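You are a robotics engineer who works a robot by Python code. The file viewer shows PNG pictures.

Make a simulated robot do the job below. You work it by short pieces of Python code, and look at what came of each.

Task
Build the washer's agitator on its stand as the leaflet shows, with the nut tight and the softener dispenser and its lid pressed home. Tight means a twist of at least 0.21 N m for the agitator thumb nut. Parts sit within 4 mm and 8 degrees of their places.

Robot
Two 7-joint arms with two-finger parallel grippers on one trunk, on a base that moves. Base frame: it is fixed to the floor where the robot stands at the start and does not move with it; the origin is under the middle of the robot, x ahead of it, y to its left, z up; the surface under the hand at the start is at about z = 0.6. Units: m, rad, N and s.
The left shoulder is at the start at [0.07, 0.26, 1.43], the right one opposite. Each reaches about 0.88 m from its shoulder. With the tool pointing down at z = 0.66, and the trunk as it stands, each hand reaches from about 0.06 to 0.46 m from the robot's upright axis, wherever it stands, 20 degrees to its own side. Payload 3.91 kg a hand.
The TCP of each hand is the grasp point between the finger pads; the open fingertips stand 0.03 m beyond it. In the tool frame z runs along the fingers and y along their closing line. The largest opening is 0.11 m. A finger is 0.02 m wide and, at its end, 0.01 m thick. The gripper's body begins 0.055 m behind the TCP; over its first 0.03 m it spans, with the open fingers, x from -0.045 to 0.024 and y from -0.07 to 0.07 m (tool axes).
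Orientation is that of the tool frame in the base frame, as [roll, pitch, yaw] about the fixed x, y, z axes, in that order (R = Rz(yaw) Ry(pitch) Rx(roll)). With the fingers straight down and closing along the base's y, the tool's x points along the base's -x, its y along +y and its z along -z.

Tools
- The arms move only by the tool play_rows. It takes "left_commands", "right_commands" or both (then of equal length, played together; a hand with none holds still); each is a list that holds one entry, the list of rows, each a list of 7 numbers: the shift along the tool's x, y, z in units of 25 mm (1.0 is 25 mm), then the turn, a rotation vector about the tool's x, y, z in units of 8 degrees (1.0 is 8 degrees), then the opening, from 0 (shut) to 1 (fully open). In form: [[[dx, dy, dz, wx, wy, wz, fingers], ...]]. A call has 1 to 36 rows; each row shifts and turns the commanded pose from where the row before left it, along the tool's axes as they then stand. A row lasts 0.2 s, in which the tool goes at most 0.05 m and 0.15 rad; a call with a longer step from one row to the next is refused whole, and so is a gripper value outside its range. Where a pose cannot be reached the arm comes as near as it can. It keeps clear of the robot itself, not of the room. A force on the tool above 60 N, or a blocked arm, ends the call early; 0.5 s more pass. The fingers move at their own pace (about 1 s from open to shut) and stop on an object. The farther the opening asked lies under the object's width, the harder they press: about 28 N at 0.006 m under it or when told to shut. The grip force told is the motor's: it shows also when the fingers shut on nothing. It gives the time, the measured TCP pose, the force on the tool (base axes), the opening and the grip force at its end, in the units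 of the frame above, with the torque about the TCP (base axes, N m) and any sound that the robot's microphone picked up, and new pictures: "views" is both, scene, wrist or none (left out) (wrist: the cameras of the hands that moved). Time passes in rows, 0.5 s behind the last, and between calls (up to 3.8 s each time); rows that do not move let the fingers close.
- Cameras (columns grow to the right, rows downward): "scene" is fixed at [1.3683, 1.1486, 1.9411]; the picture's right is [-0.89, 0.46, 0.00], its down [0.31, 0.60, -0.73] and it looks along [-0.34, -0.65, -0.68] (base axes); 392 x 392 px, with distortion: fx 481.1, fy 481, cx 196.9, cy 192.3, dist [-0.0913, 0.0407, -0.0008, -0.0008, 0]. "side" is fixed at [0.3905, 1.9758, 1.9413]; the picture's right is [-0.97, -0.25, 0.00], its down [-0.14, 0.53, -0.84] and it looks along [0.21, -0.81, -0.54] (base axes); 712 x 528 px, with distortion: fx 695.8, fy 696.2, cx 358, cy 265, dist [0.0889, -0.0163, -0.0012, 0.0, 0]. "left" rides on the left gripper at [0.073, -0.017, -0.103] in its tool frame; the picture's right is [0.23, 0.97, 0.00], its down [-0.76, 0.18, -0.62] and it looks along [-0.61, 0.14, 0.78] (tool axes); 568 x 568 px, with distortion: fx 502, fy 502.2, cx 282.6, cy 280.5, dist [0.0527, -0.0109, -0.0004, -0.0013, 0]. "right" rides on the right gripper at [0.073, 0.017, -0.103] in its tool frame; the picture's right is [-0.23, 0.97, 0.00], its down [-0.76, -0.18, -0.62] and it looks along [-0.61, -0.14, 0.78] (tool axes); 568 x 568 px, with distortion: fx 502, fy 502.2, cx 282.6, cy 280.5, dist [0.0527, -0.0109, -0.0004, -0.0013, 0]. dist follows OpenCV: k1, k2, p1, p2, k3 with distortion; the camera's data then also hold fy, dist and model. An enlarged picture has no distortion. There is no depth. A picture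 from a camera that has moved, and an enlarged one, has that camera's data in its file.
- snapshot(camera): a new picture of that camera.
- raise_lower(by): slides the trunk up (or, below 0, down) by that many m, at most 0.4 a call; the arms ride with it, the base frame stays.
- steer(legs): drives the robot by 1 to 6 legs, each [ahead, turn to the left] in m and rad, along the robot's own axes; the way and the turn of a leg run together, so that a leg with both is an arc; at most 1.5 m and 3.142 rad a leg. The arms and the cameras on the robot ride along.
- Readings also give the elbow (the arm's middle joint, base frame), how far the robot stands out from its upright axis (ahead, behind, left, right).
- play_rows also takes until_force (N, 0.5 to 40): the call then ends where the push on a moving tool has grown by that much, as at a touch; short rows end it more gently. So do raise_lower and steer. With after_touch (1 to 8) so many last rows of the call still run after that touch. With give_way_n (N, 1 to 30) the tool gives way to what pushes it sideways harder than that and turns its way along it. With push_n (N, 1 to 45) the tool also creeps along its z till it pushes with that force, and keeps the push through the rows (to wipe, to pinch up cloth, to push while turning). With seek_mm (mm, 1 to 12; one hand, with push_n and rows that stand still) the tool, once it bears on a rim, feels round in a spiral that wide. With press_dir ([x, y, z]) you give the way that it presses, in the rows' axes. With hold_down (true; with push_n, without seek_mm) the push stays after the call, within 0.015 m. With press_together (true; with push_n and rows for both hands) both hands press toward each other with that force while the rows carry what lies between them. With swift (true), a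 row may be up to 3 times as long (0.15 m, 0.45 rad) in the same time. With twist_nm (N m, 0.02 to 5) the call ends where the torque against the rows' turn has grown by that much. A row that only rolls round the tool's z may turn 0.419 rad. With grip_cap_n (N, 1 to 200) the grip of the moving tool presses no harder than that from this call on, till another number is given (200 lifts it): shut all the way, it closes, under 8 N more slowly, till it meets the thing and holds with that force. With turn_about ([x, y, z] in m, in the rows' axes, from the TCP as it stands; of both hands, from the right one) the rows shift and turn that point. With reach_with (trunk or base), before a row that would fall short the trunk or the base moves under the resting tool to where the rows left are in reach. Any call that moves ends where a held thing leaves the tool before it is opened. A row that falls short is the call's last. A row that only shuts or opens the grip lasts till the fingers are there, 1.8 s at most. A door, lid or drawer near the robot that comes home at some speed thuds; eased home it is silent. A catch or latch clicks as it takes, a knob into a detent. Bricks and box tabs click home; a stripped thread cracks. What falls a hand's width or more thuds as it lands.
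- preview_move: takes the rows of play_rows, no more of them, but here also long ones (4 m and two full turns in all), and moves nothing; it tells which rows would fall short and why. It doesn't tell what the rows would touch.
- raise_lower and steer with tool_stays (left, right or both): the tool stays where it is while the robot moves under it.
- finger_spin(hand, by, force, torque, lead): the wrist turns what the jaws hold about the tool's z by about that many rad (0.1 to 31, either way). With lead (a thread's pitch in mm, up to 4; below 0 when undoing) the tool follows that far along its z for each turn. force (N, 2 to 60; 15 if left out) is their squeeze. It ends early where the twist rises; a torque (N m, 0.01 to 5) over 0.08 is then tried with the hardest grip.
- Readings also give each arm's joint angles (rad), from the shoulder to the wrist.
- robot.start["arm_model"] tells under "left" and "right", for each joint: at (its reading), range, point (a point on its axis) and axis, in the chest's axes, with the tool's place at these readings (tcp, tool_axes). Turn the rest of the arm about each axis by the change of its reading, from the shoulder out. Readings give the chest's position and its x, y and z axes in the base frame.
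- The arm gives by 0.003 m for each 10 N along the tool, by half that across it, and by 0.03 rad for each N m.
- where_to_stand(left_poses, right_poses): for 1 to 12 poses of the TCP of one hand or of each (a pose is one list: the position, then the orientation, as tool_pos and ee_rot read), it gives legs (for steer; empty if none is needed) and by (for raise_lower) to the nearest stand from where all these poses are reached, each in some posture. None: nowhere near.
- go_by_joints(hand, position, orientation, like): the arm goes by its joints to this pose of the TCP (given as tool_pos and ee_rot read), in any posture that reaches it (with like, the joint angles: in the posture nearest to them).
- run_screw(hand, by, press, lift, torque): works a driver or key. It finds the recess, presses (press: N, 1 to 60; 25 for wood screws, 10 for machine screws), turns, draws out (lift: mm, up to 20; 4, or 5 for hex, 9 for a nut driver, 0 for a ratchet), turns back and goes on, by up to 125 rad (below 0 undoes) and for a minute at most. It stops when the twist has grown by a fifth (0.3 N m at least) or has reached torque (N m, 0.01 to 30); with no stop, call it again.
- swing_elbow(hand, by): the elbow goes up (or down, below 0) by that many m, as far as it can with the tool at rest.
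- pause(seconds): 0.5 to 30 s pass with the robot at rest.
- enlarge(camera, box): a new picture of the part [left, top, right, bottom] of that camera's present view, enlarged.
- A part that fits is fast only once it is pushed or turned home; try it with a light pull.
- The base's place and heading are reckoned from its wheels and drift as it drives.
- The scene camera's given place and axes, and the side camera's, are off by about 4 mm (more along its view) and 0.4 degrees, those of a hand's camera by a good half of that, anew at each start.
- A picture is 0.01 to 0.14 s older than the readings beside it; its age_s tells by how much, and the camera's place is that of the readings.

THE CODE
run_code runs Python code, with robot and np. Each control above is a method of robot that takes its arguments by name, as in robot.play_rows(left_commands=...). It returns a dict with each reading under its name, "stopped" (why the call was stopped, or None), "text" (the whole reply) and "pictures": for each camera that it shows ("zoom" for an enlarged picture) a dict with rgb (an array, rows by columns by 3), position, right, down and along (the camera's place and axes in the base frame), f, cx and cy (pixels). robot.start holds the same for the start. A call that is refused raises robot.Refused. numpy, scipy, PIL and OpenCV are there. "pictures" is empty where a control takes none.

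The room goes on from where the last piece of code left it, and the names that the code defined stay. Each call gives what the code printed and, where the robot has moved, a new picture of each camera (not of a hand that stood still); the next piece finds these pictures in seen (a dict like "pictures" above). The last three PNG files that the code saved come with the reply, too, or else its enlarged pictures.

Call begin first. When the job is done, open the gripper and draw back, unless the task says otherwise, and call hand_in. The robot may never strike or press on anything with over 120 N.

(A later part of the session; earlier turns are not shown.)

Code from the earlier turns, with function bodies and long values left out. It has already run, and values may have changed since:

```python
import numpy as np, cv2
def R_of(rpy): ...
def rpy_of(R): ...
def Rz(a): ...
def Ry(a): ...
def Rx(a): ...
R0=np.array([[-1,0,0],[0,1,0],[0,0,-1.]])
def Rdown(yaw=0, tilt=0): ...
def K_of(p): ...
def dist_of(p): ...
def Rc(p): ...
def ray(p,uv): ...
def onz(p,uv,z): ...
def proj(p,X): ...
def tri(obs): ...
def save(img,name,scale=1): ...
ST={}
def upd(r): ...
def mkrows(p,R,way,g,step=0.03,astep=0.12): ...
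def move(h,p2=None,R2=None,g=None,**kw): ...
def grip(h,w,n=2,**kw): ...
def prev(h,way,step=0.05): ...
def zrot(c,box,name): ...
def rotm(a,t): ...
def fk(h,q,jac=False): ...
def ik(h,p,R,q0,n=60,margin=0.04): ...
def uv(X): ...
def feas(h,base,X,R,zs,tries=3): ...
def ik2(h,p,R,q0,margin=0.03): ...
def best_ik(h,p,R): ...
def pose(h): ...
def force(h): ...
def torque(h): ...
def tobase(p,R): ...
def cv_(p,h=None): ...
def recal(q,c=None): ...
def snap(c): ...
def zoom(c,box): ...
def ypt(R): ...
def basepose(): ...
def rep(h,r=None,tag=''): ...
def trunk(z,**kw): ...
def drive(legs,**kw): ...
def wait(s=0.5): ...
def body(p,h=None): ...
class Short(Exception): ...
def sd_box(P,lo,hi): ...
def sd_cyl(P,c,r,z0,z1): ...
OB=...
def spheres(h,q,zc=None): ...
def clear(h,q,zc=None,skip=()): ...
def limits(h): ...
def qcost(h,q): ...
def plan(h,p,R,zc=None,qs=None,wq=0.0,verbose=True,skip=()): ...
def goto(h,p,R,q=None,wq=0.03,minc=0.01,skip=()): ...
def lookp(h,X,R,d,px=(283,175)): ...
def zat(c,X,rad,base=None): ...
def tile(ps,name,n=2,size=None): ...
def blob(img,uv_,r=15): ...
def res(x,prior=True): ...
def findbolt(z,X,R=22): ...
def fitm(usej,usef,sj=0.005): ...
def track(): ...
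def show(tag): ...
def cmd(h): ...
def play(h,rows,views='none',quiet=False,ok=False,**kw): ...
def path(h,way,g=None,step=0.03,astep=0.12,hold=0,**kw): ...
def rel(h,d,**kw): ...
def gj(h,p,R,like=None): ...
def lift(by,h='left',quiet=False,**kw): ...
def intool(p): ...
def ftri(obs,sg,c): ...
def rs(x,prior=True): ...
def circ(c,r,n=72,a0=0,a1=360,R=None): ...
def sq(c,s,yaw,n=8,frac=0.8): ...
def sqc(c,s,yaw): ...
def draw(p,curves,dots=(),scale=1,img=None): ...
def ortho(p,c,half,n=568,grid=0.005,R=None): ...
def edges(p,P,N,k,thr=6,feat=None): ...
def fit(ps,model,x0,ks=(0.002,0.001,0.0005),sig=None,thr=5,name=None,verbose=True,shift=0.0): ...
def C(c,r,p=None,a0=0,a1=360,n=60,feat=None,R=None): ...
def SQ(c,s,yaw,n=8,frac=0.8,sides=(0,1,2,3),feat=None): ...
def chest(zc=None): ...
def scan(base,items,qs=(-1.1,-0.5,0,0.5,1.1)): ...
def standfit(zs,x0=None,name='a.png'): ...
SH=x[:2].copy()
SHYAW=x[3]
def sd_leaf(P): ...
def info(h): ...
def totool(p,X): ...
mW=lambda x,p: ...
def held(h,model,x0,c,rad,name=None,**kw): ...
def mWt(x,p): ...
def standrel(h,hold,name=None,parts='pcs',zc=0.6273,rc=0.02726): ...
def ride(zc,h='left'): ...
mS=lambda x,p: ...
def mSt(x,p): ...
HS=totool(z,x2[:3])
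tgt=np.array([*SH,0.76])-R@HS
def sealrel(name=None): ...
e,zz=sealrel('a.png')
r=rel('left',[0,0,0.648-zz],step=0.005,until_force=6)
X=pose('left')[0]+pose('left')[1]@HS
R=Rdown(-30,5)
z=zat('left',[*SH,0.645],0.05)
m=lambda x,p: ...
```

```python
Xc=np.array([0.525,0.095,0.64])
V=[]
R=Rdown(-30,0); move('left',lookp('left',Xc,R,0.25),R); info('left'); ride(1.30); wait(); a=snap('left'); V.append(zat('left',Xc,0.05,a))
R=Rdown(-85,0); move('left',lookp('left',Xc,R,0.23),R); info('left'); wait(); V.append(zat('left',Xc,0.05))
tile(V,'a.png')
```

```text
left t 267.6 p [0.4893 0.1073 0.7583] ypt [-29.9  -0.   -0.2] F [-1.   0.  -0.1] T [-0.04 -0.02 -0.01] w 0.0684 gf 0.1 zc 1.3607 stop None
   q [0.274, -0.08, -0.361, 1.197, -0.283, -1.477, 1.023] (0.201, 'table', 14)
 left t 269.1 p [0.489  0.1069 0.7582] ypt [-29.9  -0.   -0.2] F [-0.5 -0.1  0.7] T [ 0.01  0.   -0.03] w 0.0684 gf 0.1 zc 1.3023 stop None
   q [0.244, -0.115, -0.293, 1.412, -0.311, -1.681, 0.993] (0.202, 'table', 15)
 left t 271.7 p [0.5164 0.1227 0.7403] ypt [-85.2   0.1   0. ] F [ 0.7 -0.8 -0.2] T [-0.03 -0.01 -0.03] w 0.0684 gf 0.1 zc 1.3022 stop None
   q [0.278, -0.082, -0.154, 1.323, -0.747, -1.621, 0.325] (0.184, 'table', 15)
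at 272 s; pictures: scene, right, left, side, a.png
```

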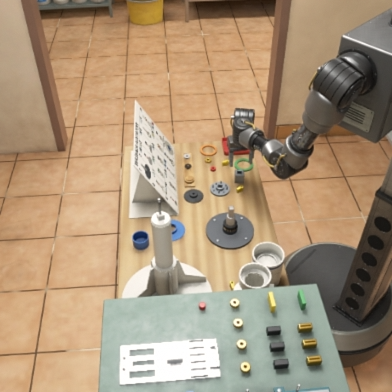

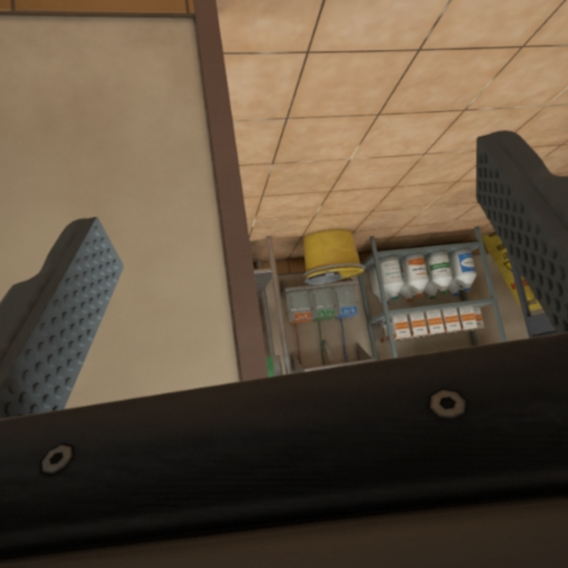

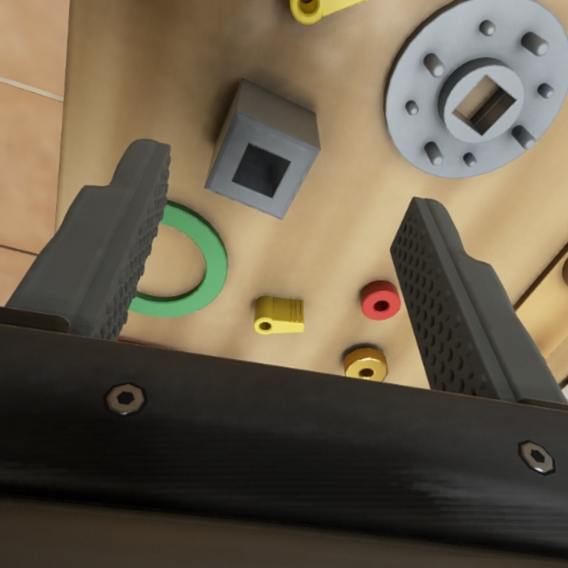

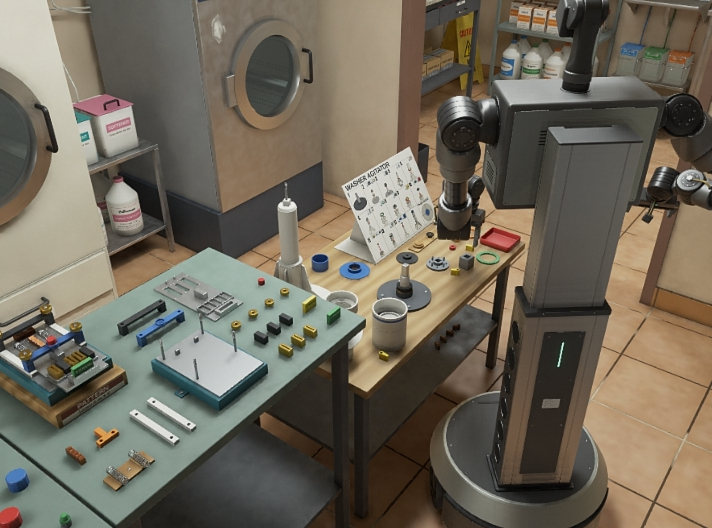

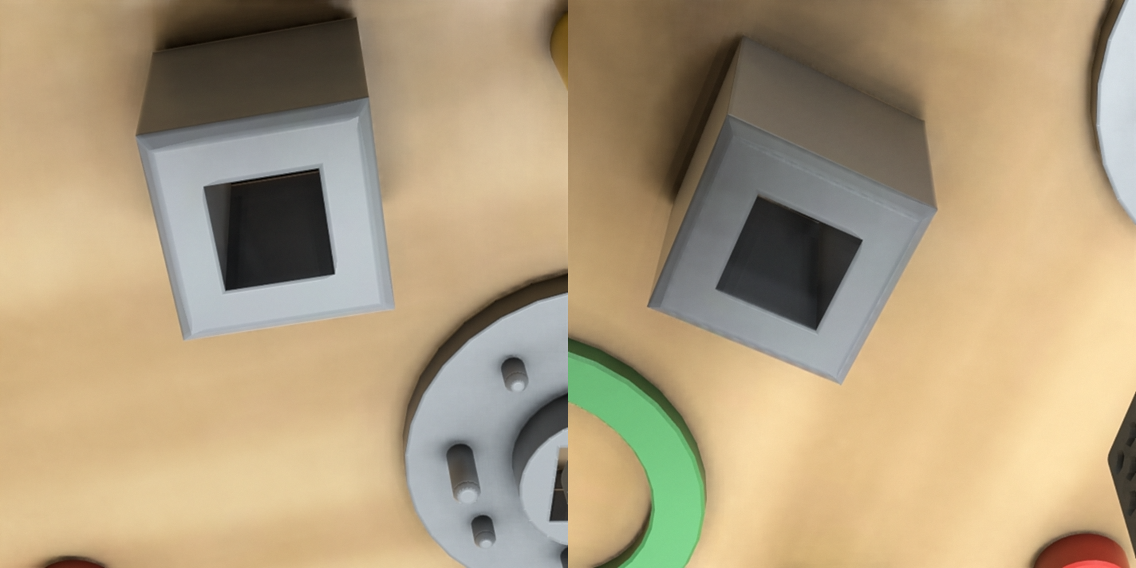

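```python
c1=[onz(V[0],u,0.641) for u in [(204,186),(319,168),(334,274),(225,291)]]; c2=[onz(V[1],u,0.641) for u in [(758-568,195),(862-568,240),(817-568,330),(716-568,289)]]
print(np.array(c1),np.array(c2))
X=np.mean(c1,0); d=c1[3]-c1[0]+c1[2]-c1[1]; yw=np.degrees(np.arctan2(d[1],d[0])); print(X,yw)
m=lambda x,p:[SQ(x[:3],x[4],x[3]),SQ([x[0],x[1],x[5]],x[6],x[3])]
x=fit(V,m,[*X,yw,0.0195,0.639,0.039],name='a.png',shift=0.0007,ks=(0.0015,0.0007,0.0004)); CUBE=x.copy()
```

```text
[[0.5036 0.0874 0.641 ]
 [0.5061 0.1066 0.641 ]
 [0.5253 0.104  0.641 ]
 [0.5229 0.0848 0.641 ]] [[0.5049 0.1058 0.641 ]
 [0.524  0.1035 0.641 ]
 [0.5219 0.0845 0.641 ]
 [0.5025 0.0868 0.641 ]]
[0.5145 0.0957 0.641 ] -7.7321511381838475
fit [0.51307, 0.09608, 0.64334, -7.3393, 0.01922, 0.64142, 0.03811] n 128 med 0.029 mm inl 0.97 shifts [[-0.0, -0.3], [0.1, 0.3]]
at 272 s; pictures: a.png
```

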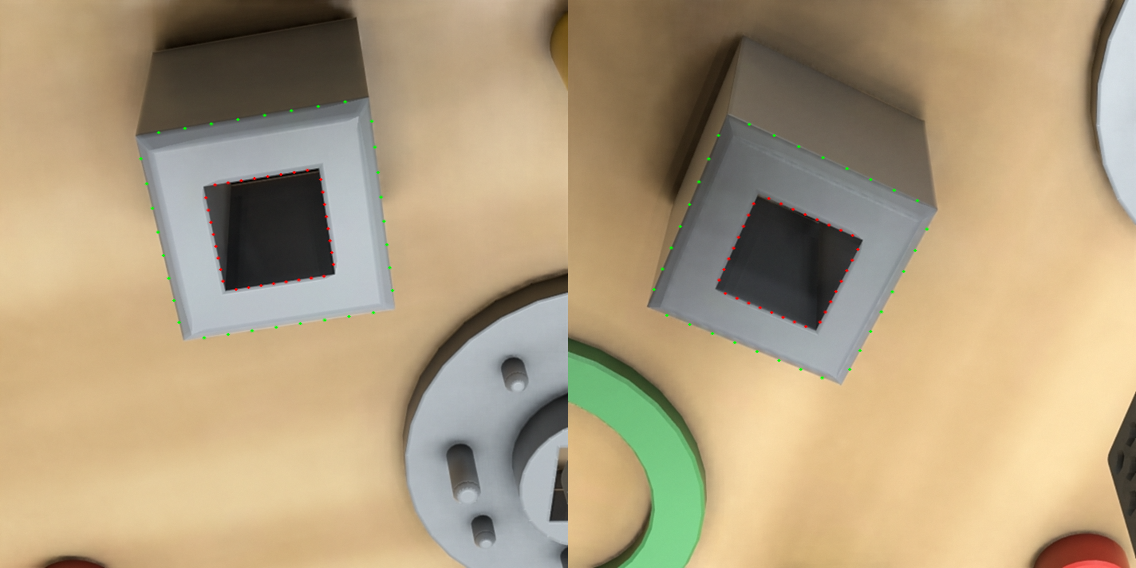

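```python
mC=lambda x,p:[SQ(x[:3],0.01922,x[3]),SQ([x[0],x[1],x[2]-0.0019],0.0381,x[3])]
R=Rdown(CUBE[3],0)
move('left',[CUBE[0],CUBE[1],0.72],R,g=0.056/0.11); move('left',[CUBE[0],CUBE[1],0.685],R,step=0.015); info('left'); wait()
z=zat('left',CUBE[:3],0.04); x=fit([z],mC,CUBE[:4],sig=[1,1,0.001,3]); print(totool(z,x[:3])); i1=fit.ims[0]; tile([i1],'a.png',n=1)
assert np.linalg.norm(x[:2]-CUBE[:2])<0.003
e=x[:3]-z['tp']
r=rel('left',[e[0]*0.7,e[1]*0.7,e[2]+0.011],step=0.005,until_force=4); wait(); assert not r['stopped']
z=zat('left',CUBE[:3],0.04); x=fit([z],mC,CUBE[:4],sig=[1,1,0.001,3]); print(totool(z,x[:3]))
assert np.linalg.norm(x[:2]-CUBE[:2])<0.003
grip('left',0.03,3); assert ST['left_finger_force']>10
rel('left',[0,0,0.06],step=0.02); wait()
x,t=held('left',mC,[0,0,-0.011,0],[0,0,0.02],0.04,sig=[1,1,0.002,3]); tile([i1,fit.ims[0]],'a.png')
```

```text
left t 275.1 p [0.5126 0.0983 0.717 ] ypt [-7.3 -0.2 -0.4] F [ 0.4  0.4 -0.2] T [ 0.04 -0.02 -0.01] w 0.0565 gf 0.2 zc 1.3022 stop None
 left t 276.3 p [0.5122 0.0964 0.683 ] ypt [-7.3 -0.  -0.1] F [ 1.1 -0.2  0.4] T [ 0.04 -0.02  0.  ] w 0.0565 gf 0.0 zc 1.3007 stop None
   q [0.323, -0.103, -0.333, 1.066, -0.08, -1.401, 1.194] (0.125, 'table', 14)
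fit [0.51363, 0.09605, 0.64265, -7.28142] n 63 med 0.036 mm inl 0.92
[-0.0014 -0.0005  0.0403]
 left t 278.5 p [0.5134 0.0961 0.6533] ypt [-7.3 -0.  -0.1] F [0.3 0.5 0.7] T [ 0.01 -0.01  0.  ] w 0.0565 gf 0.0 zc 1.3007 stop None
fit [0.51469, 0.09738, 0.64349, -7.34016] n 61 med 0.066 mm inl 1.00
[-0.0013  0.0013  0.0097]
 left t 280.3 p [0.5132 0.0962 0.6531] ypt [-7.3 -0.  -0.1] F [ 0.8 -0.   0.6] T [ 0.03  0.01 -0.02] w 0.0372 gf 26.8 zc 1.3007 stop None
   > left_mean force: [0.26, 0.26, 0.09]
   > right_mean force: [-0.15, -0.12, -0.12]
 left t 281.4 p [0.5139 0.0974 0.7142] ypt [-7.3 -0.  -0.1] F [-0.5 -0.2 -0.2] T [-0.02  0.02  0.  ] w 0.0372 gf 27.8 zc 1.3006 stop None
fit [-0.00092, -0.00054, -0.0097, -0.04179] n 57 med 0.077 mm inl 0.89
at 282 s; pictures: scene, left, side, a.png
```

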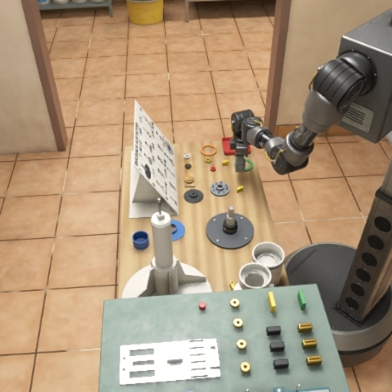

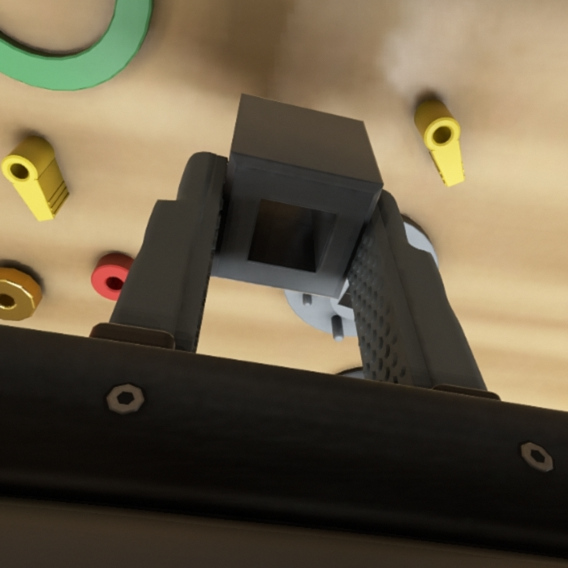

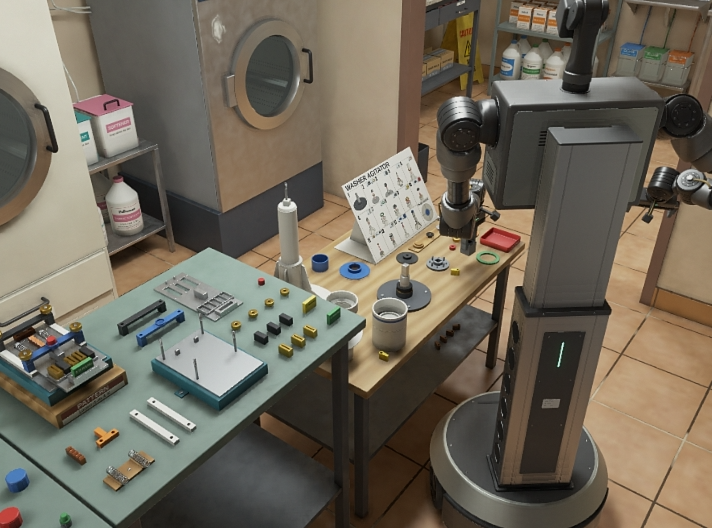

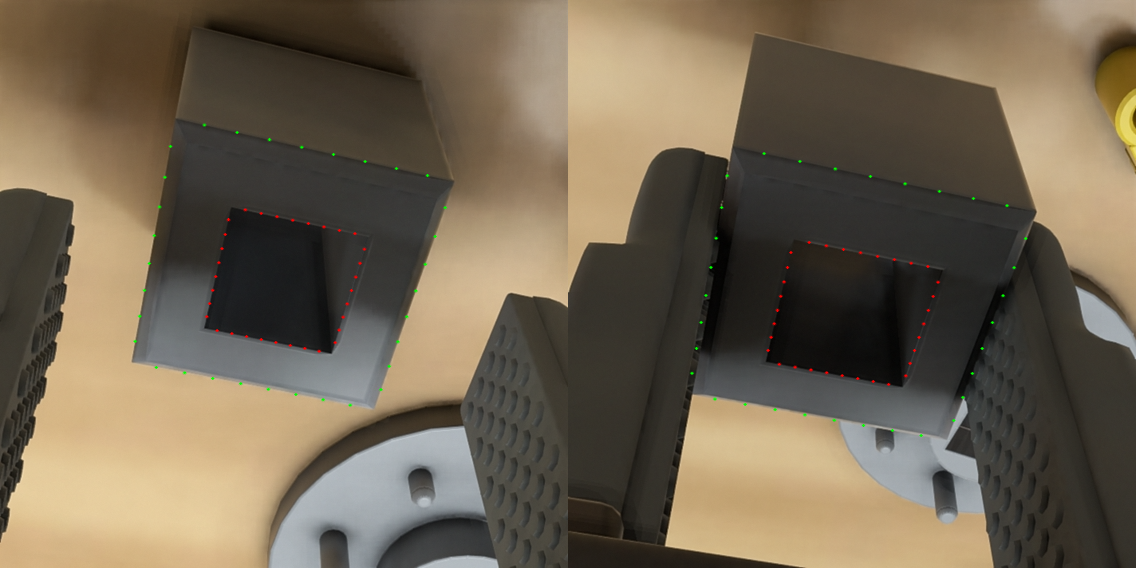

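```python
print([onz(t,u,-0.0097-0.0435) for u in [(187,33),(428,88)]])
HC=R0@np.array([x[0],x[1],x[2]-0.0435])
R=Rdown(SHYAW,0)
rel('left',[0,0,0.03]); lift(0.07)
tgt=np.array([*SH,0.735])-R@HC
path('left',[(np.array([0.56,0.25,0.82]),R),(tgt+[0,0,0.02],R)]); info('left')
move('left',tgt,R,step=0.005); wait()
def cuberel(name=None):
    z=zat('left',[*SH,0.68],0.07)
    m=lambda x,p:[C([x[0],x[1],x[2]+0.6085],0.0899,p,40,140,n=30),C([x[0],x[1],x[2]+0.6085],0.0899,p,-140,-40,n=30),C([x[0],x[1],x[2]+0.6085],0.0275,p,-60,60,n=30),C([x[0],x[1],x[2]+0.6826],0.01424,p,-80,80,n=25)]
    x=fit([z],m,[*SH,0],sig=[1,1,0.0007],name=name,ks=(0.002,0.001,0.0005))
    X=z['tp']+z['tR']@HC; e=x[:2]-X[:2]; print('held at',X,'err',np.round(e*1000,2),'vs SH',np.round((SH-X[:2])*1000,2)); return e,X[2]-x[2]
e,zz=cuberel('a.png')
```

```text
[array([-0.0198, -0.0192, -0.0532]), array([-0.0199,  0.0191, -0.0532])]
 left t 282.5 p [0.5152 0.0989 0.7431] ypt [-7.3 -0.  -0.1] F [ 0.4 -0.  -1.4] T [-0.01 -0.   -0.01] w 0.0372 gf 27.7 zc 1.3006 stop None
 left t 284.0 p [0.5143 0.0976 0.8131] ypt [-7.3 -0.  -0.1] F [ 0.1  0.9 -0.9] T [-0.01  0.04  0.  ] w 0.0372 gf 27.9 zc 1.3704 stop None
 left t 286.6 p [0.5954 0.3735 0.8082] ypt [-1.2 -0.2 -0.1] F [ 0.1  0.1 -0.7] T [ 0.01 -0.02  0.01] w 0.0372 gf 27.2 zc 1.3691 stop None
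   q [-0.154, -0.08, 0.356, 1.866, -0.143, -1.696, 0.654] (0.137, 'shaft', 13)
 left t 287.8 p [0.5951 0.3732 0.7887] ypt [-0.9 -0.1  0.1] F [ 0.1  0.6 -0.4] T [ 0.01  0.02 -0.01] w 0.0372 gf 27.2 zc 1.3691 stop None
fit [0.59457, 0.37406, 8e-05] n 65 med 0.112 mm inl 0.86
held at [0.594  0.3723 0.7358] err [0.61 1.72] vs SH [1.14 1.62]
at 288 s; pictures: scene, right, left, side, a.png
```

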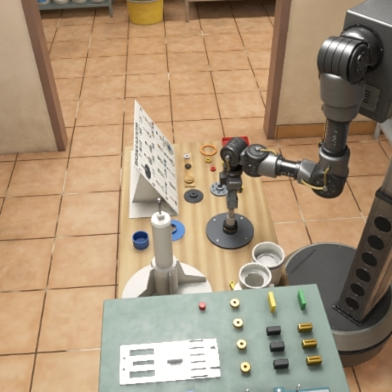

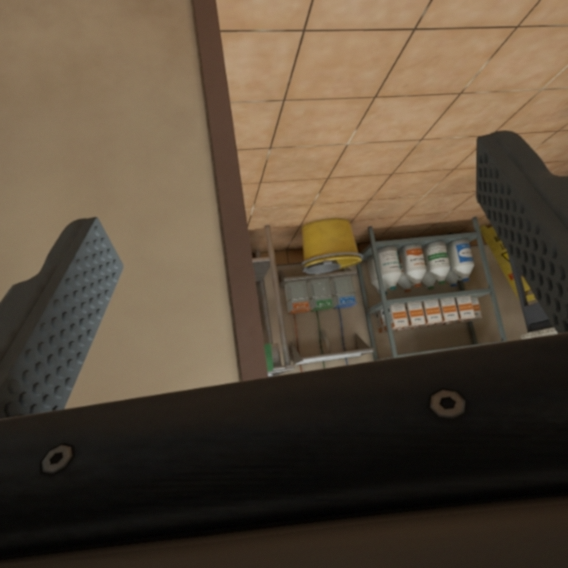

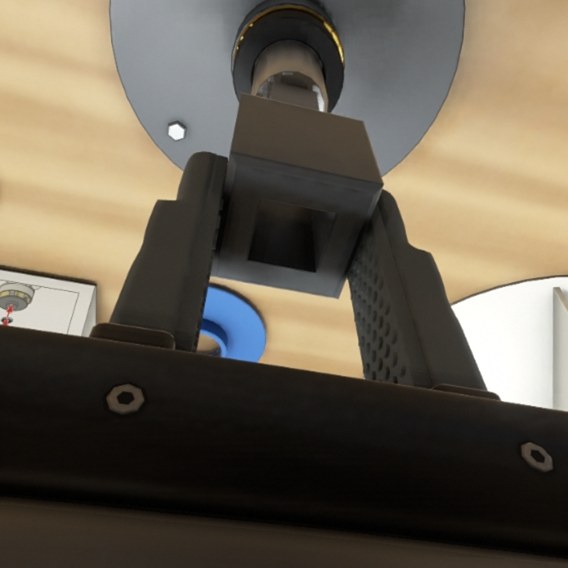

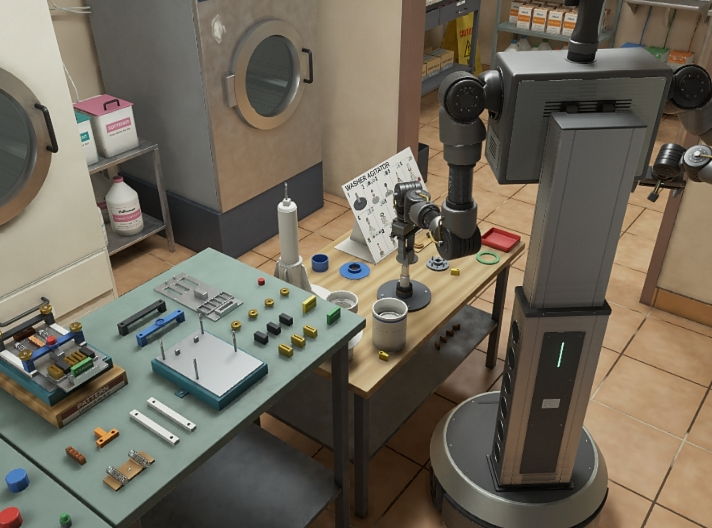

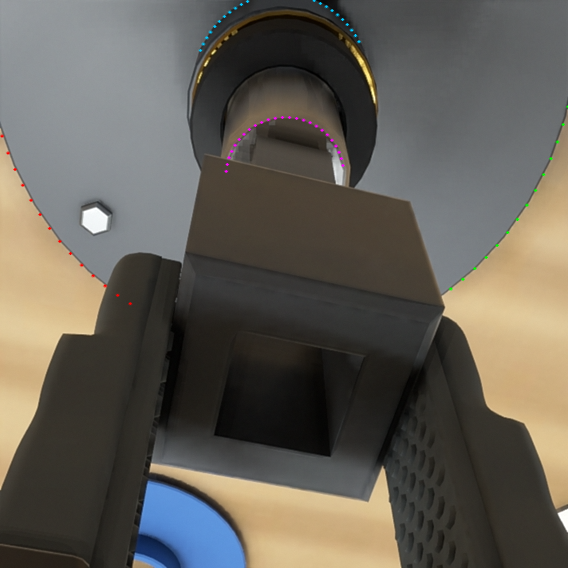

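```python
rel('left',[e[0]*0.8,e[1]*0.8,-0.008],step=0.003); wait()
e,zz=cuberel()
if np.linalg.norm(e)>0.0009:
    rel('left',[e[0]*0.6,e[1]*0.6,-0.001]); wait(); e,zz=cuberel()
r=rel('left',[0,0,0.680-zz],step=0.004,until_force=8); wait()
print(pose('left')[0]+pose('left')[1]@HC)
x,t=held('left',mC,[0,0,-0.011,0],[0,0,0.02],0.04,sig=[1,1,0.002,3],name='a.png')
```

```text
left t 289.3 p [0.5963 0.3762 0.7812] ypt [-1.1 -0.  -0. ] F [ 0.2 -0.2 -0.8] T [-0.02  0.04  0.03] w 0.0372 gf 27.7 zc 1.3691 stop None
fit [0.5951, 0.37455, 0.00075] n 66 med 0.193 mm inl 0.80
held at [0.5954 0.3756 0.7282] err [-0.28 -1.1 ] vs SH [-0.28 -1.7 ]
 left t 290.1 p [0.5938 0.3748 0.7805] ypt [-1.1 -0.   0.1] F [-0.1 -0.8 -0.6] T [ 0.02 -0.01 -0.01] w 0.0372 gf 27.0 zc 1.3691 stop None
fit [0.59558, 0.37544, 7e-05] n 65 med 0.160 mm inl 0.89
held at [0.5931 0.3743 0.7275] err [2.43 1.18] vs SH [ 1.96 -0.32]
 left t 293.7 p [0.5952 0.3742 0.7389] ypt [-1.1 -0.  -0. ] F [ 0.6 -0.4 -0.3] T [-0.01 -0.   -0.04] w 0.0372 gf 27.6 zc 1.369 stop stopped in row 12 (left hand): the force on the tool changed by as much as was asked; the commanded pose now lies on the row's line, as far along as the tool got
   > stopped in row 12 (left hand): the force on the tool changed by as much as was asked; the commanded pose now lies on the row's line, as far along as the tool got
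[0.5942 0.3736 0.6857]
fit [0.00069, -0.00158, -0.01046, 0.06797] n 63 med 0.101 mm inl 0.92
at 294 s; pictures: scene, left, side, a.png
```

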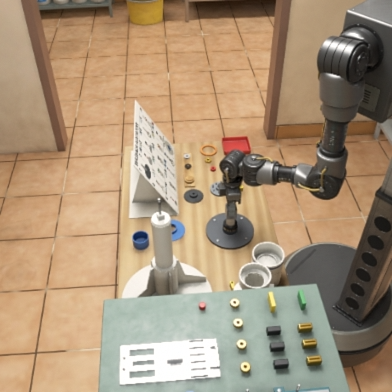

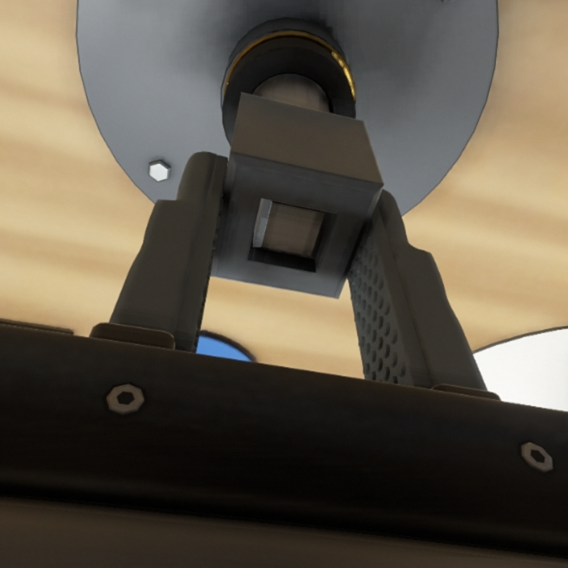

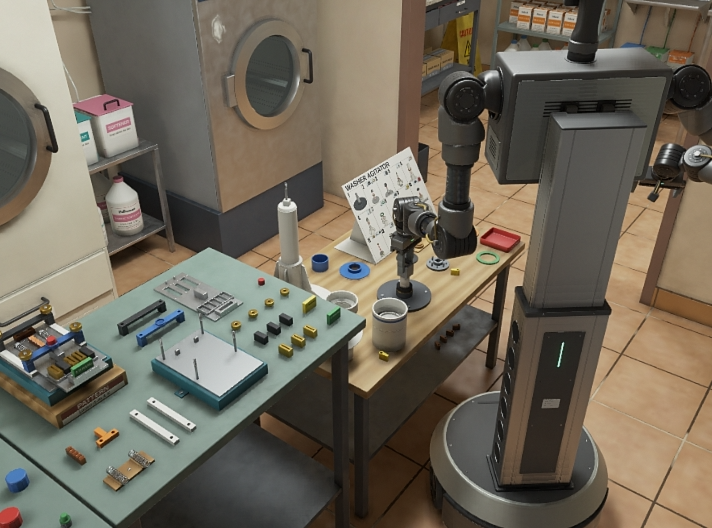

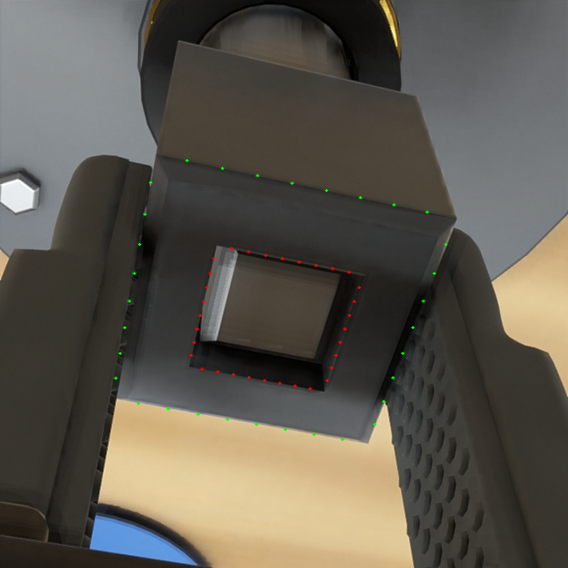

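```python
grip('left',0.056,3); rel('left',[0,0,0.06],step=0.02)
V=[]
for y in (-10,-70):
    R=Rdown(y,0); move('left',lookp('left',[*SH,0.725],R,0.23),R,quiet=True); wait(); V.append(zat('left',[*SH,0.715],0.045))
x=fit(V,mC,[*SH,0.726,SHYAW],name='a.png',shift=0.0007)
for zc in (1.3,1.43):
    for p,R in [([0.70,0.58,0.93],Rdown(20,25)),([0.72,0.62,1.08],Rdown(20,30))]: plan('left',p,R,zc)
```

```text
left t 295.4 p [0.595  0.3741 0.7389] ypt [-1.1 -0.  -0. ] F [ 0.6 -0.3  0.3] T [-0.04  0.   -0.02] w 0.0559 gf 0.1 zc 1.3691 stop None
   > left_mean force: [-0.34, 0.02, 0.03]
   > right_mean force: [0.32, -0.11, 0.0]
 left t 296.5 p [0.5966 0.3744 0.798 ] ypt [-1.1 -0.  -0. ] F [ 0.  -0.5  0.3] T [-0.03  0.01  0.01] w 0.0559 gf 0.0 zc 1.3691 stop None
fit [0.59529, 0.37326, 0.72708, -1.06621] n 127 med 0.034 mm inl 0.90 shifts [[-0.4, -0.4], [0.8, -0.1]]
plan left zc 1.3 cost 1.13 [-0.18  0.06  0.86  2.36  0.   -1.88  0.43] (0.127, 'agi', 14)
no solution 1.3
plan left zc 1.43 cost 0.14 [-0.36  0.04  0.69  2.04  0.   -1.43  0.64] (0.127, 'agi', 14)
plan left zc 1.43 cost 0.89 [-0.11  0.05  1.03  2.35  0.   -1.82  0.25] (0.147, 'agis', 12)
at 301 s; pictures: scene, left, side, a.png
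```

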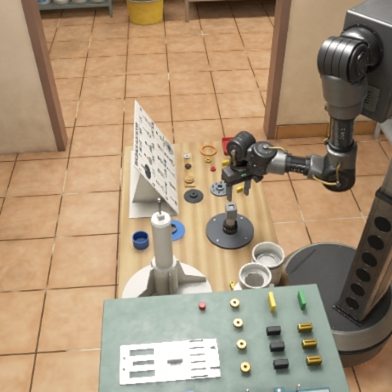

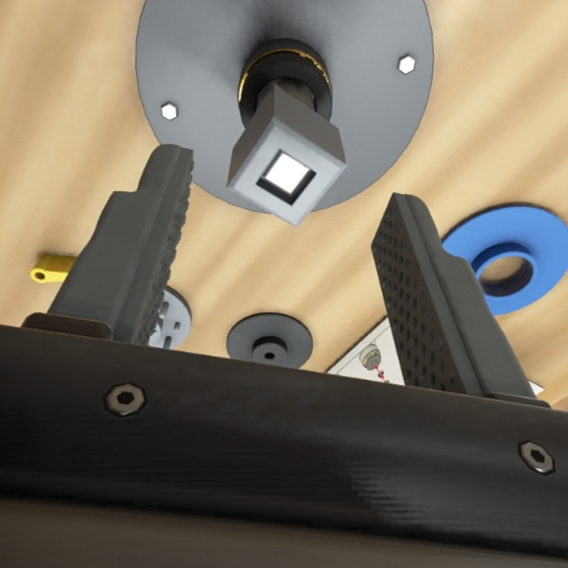

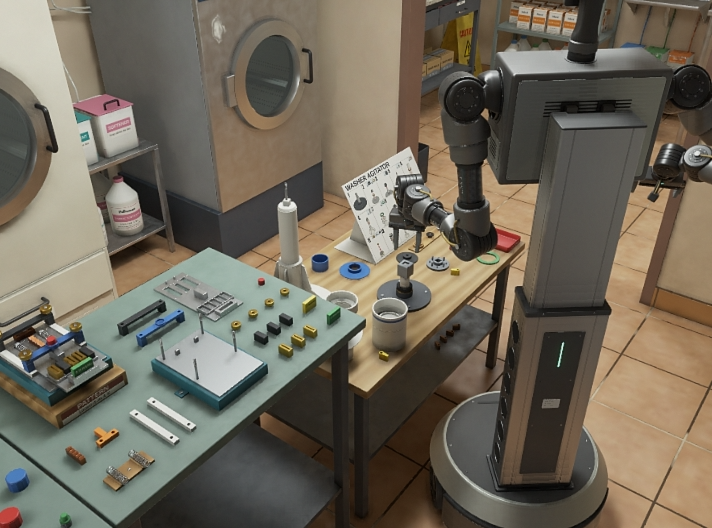

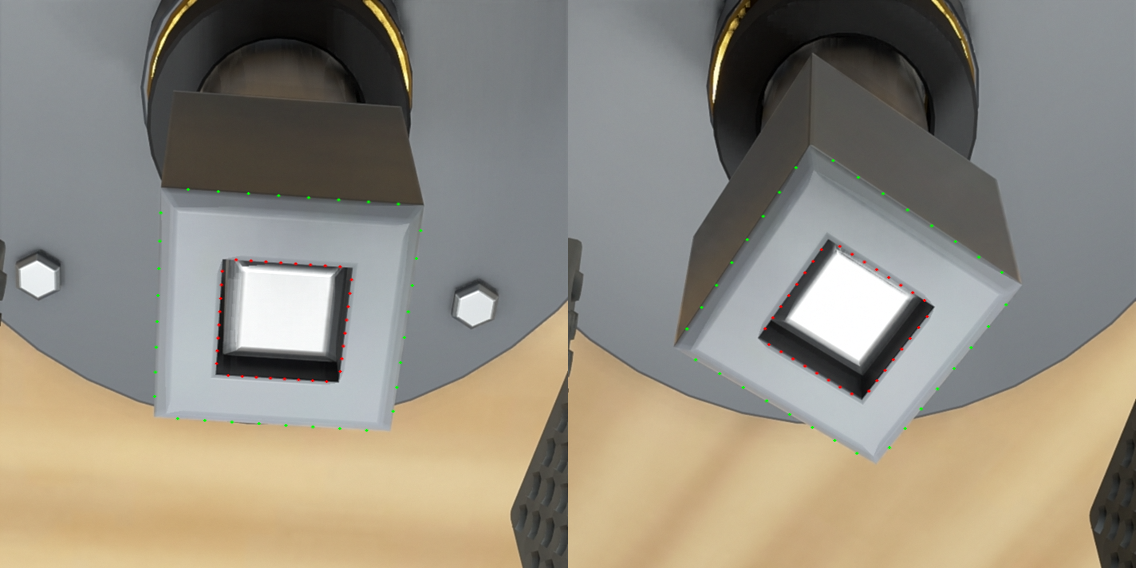

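```python
OB['shaft']=('c',SH,0.028,0.6,0.73)
grip('left',0.11,1,quiet=True)
move('left',[0.62,0.44,0.86],Rdown(-10,10)); lift(1.425-ST['chest position'][2])
AG=np.array([0.83,0.665])
move('left',[0.68,0.58,0.93],Rdown(20,15)); info('left'); wait(); A=[snap('left')]
move('left',[0.69,0.60,1.04],Rdown(20,45)); info('left'); wait(); A.append(snap('left'))
tile(A,'a.png')
```

```text
left t 304.6 p [0.6204 0.4405 0.8584] ypt [-10.1   9.8   0.2] F [ 0.4 -0.3  0.4] T [ 0.02 -0.01  0.04] w 0.1101 gf 0.0 zc 1.3689 stop None
 left t 305.9 p [0.6201 0.4404 0.9148] ypt [-10.2   9.8   0.3] F [-0.1  0.2 -0.2] T [-0.    0.03  0.02] w 0.1101 gf 0.1 zc 1.4261 stop None
 left t 307.8 p [0.6812 0.5806 0.9282] ypt [19.9 15.1 -0. ] F [-0.6 -0.1 -0.8] T [-0.02  0.01 -0.01] w 0.1101 gf 0.0 zc 1.4257 stop None
   q [-0.185, -0.082, 0.895, 2.049, 0.075, -1.621, 0.283] (0.13, 'agi', 12)
 left t 309.8 p [0.6907 0.5997 1.0385] ypt [20.2 44.7 -0.2] F [-1.1 -0.2  1.3] T [ 0.01  0.04 -0.01] w 0.1101 gf 0.0 zc 1.4249 stop None
   q [-0.82, 0.745, 0.394, 2.377, -0.586, -1.56, 2.126] (0.179, 'agi', 12)
at 310 s; pictures: scene, right, left, side, a.png
```

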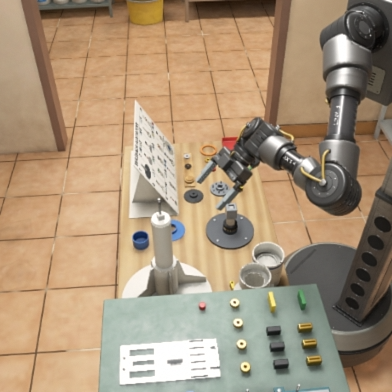

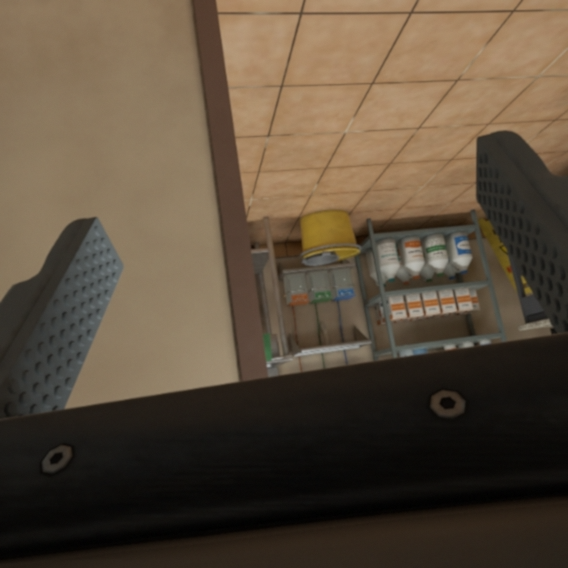

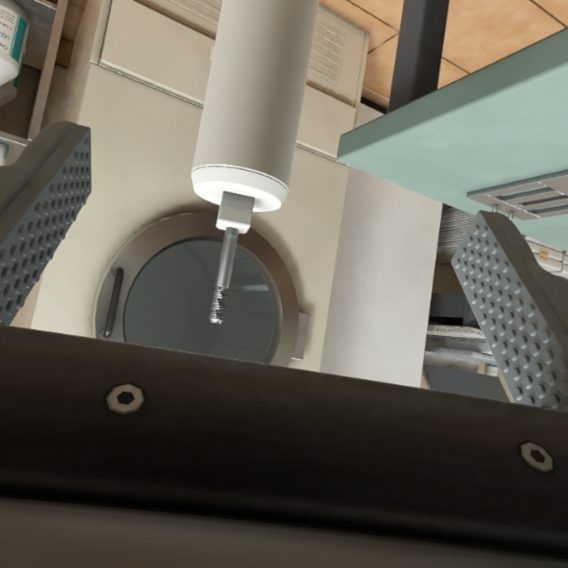

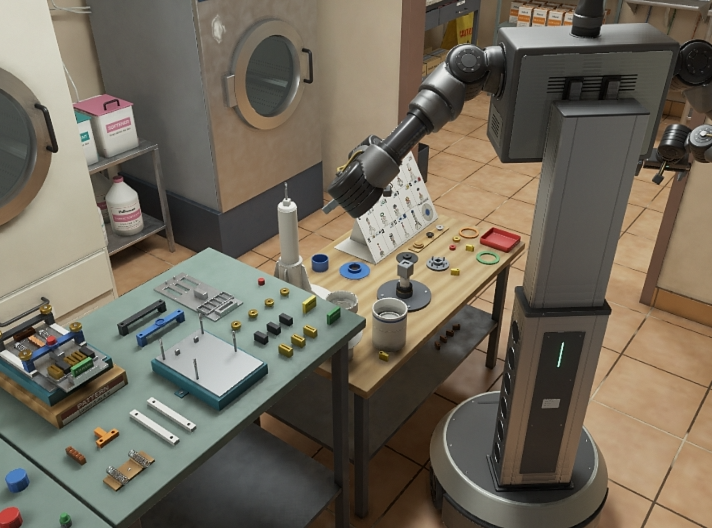

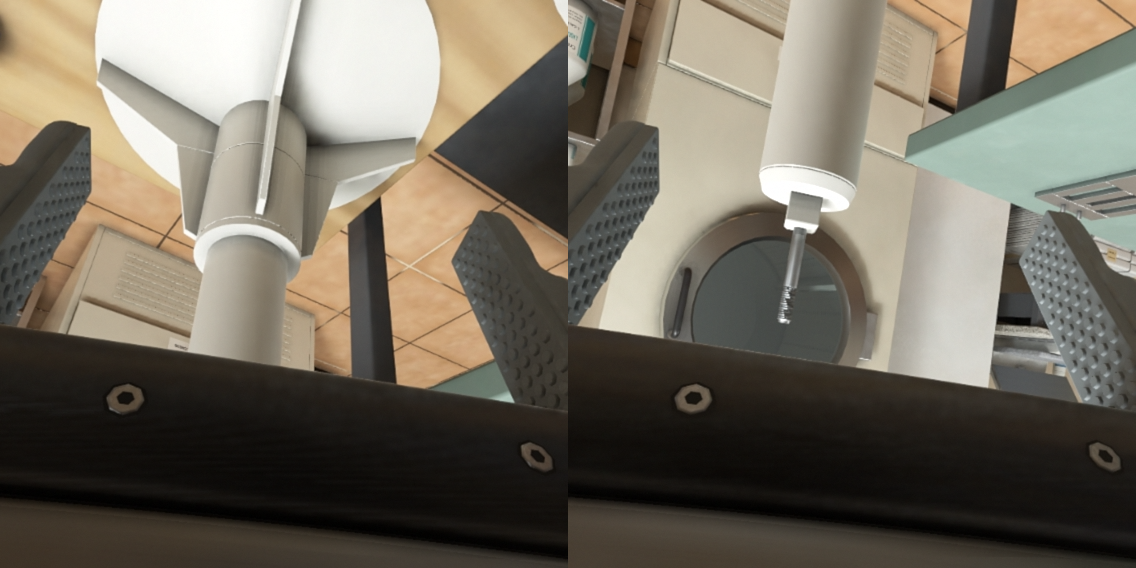

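```python
ZA=[zoom('left',[150,140,350,340])]
b=plan('left',[0.80,0.51,1.08],Rdown(65,25),wq=0.03)
goto('left',[0.80,0.51,1.08],Rdown(65,25),q=b[1]); wait(); a=snap('left'); A.append(a); ZA.append(zat('left',[0.83,0.665,1.02],0.06,a))
move('left',[0.79,0.52,0.95],Rdown(65,8)); info('left'); wait(); A.append(snap('left'))
tile(ZA+A[2:],'a.png')
```

```text
plan left zc None cost 2.48 [ 1.91  1.11 -2.5   1.86 -1.33 -0.2  -1.96] (0.161, 'agis', 12)
 left t 317.7 p [0.7996 0.5098 1.0792] ypt [65.1 24.9 -0.1] F [ 1.1  0.5 -0.6] T [ 0.03  0.   -0.02] w 0.1101 gf 0.1 zc 1.4263 stop None
 left t 319.9 p [0.7904 0.5211 0.9493] ypt [65.   7.9 -0.2] F [-0.4 -0.3  0.5] T [-0.01 -0.03  0.  ] w 0.1101 gf 0.0 zc 1.4272 stop None
   q [1.346, 1.26, -2.136, 1.639, -0.894, -0.211, -2.314] (0.088, 'agi', 12)
at 320 s; pictures: scene, left, side, a.png
```

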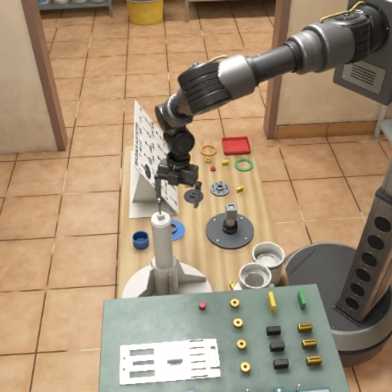

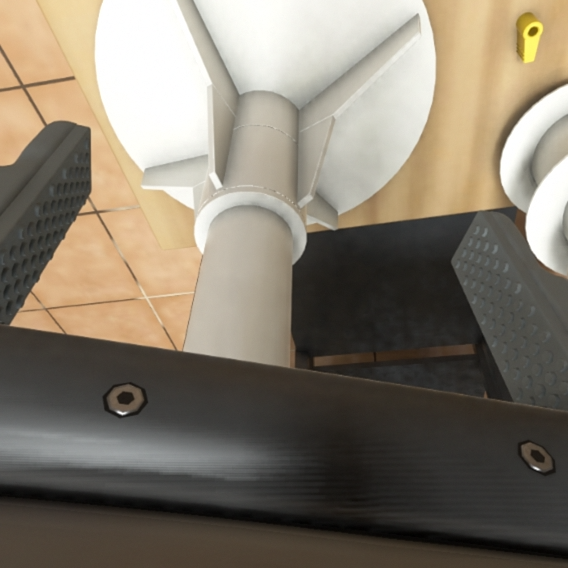

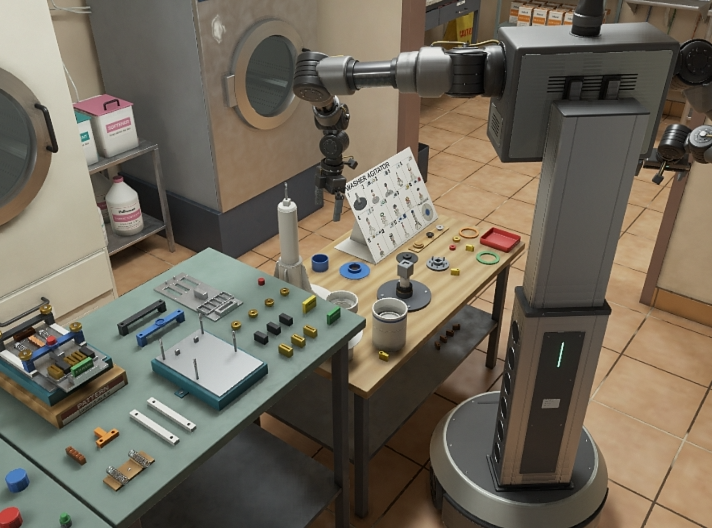

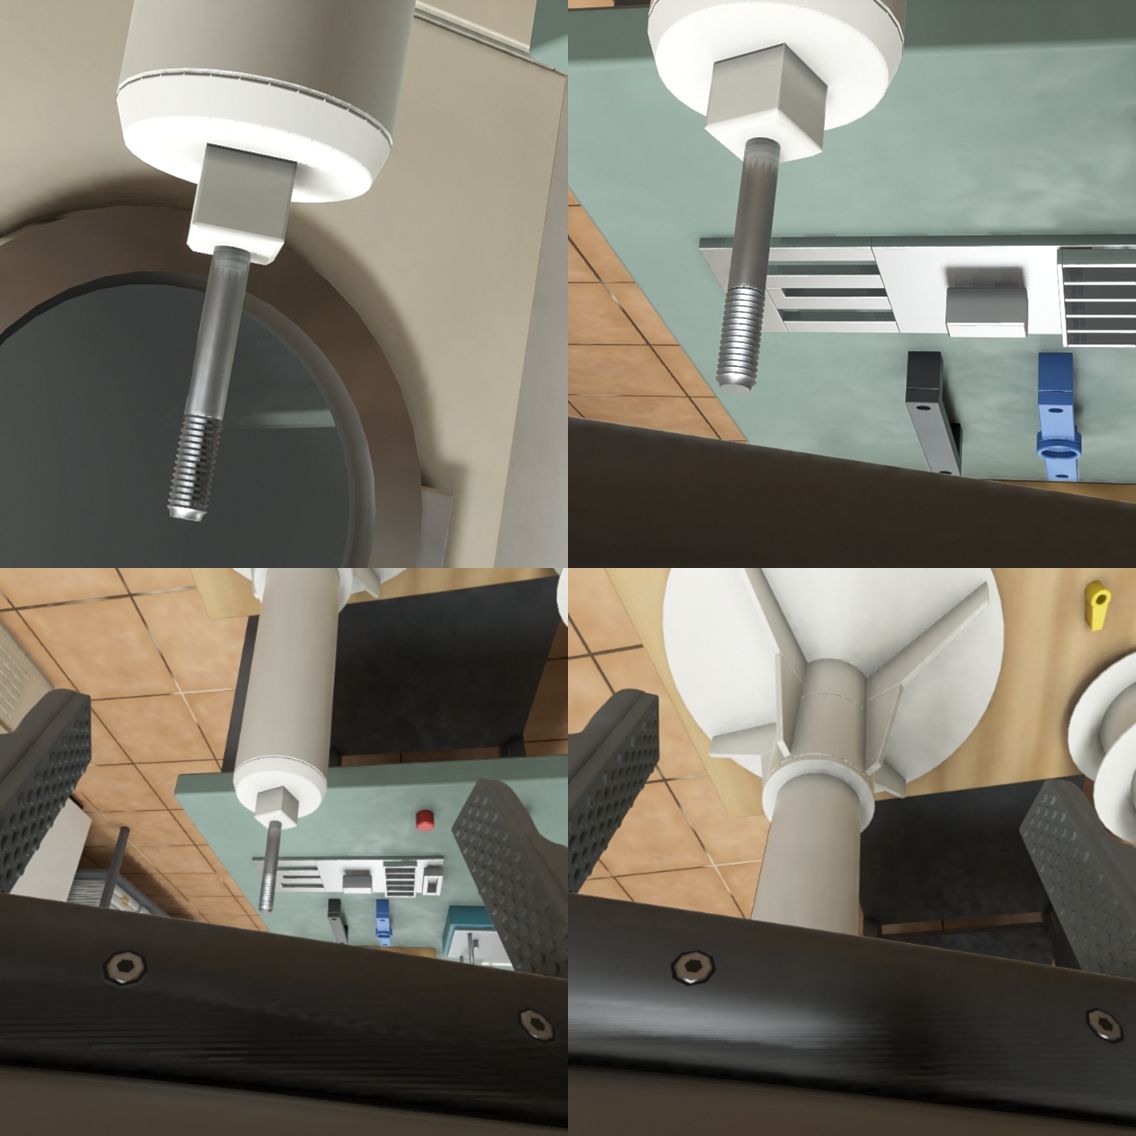

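```python
tipS=tri([(ZA[0],(187,517)),(ZA[1],(168,388))]); print('stud tip',tipS)
print('stud base',tri([(ZA[0],(233,251)),(ZA[1],(194,143))]),'thread start',tri([(ZA[0],(204,418)),(ZA[1],(178,290))]))
k1=tri([(ZA[0],(206,144)),(ZA[1],(216,44))]); k2=tri([(ZA[0],(297,162)),(ZA[1],(258,91))]); print(k1,k2)
k3=onz(ZA[1],(145,62),k1[0][2]); print(k3,np.degrees(np.arctan2(*(k3-k1[0])[[1,0]])),np.degrees(np.arctan2(*(k2[0]-k1[0])[[1,0]]))-90,np.linalg.norm(k3-k1[0]))
print('vane top',tri([(A[0],(260,212)),(A[3],(303,204))]),tri([(A[0],(193,236)),(A[3],(218,186))]))
print('vane knee',tri([(A[0],(275,97)),(A[3],(332,119))]),tri([(A[0],(178,146)),(A[3],(211,86))]))
X=tipS[0]
m=lambda x,p:[C([x[0],x[1],x[2]],x[3],p,-125,-20,n=40),C([x[0],x[1],x[2]],x[3],p,20,125,n=40),C([x[0],x[1],x[4]],x[5],p,-110,110),C([x[0],x[1],x[4]],x[6],p,-70,70)]
x=fit([A[0],A[3]],m,[X[0],X[1],0.603,0.15,0.805,0.035,0.028],ks=(0.008,0.004,0.002,0.001),name='a.png',shift=0.0007)
```

```text
stud tip (array([0.8468, 0.6454, 1.0507]), [0.0, 0.0])
stud base (array([0.8472, 0.6453, 0.9967]), [0.0004, 0.0004]) thread start (array([0.8469, 0.6452, 1.0306]), [0.0005, 0.0005])
(array([0.8416, 0.6339, 0.9794]), [0.0001, 0.0001]) (array([0.8362, 0.6513, 0.9794]), [0.0005, 0.0005])
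[0.8584 0.6393 0.9794] 17.7690672456457 17.200186791617583 0.017650544092246048
vane top (array([0.8076, 0.6295, 0.78  ]), [0.0004, 0.0004]) (array([0.8567, 0.6058, 0.7787]), [0.0008, 0.0008])
vane knee (array([0.7844, 0.6206, 0.6944]), [0.0006, 0.0006]) (array([0.8649, 0.5816, 0.6916]), [0.0004, 0.0004])
fit [0.84395, 0.64209, 0.60503, 0.14842, 0.79724, 0.03285, 0.03252] n 321 med 0.369 mm inl 0.41 shifts [[-0.5, 0.8], [0.7, -0.4]]
at 320 s; pictures: a.png
```

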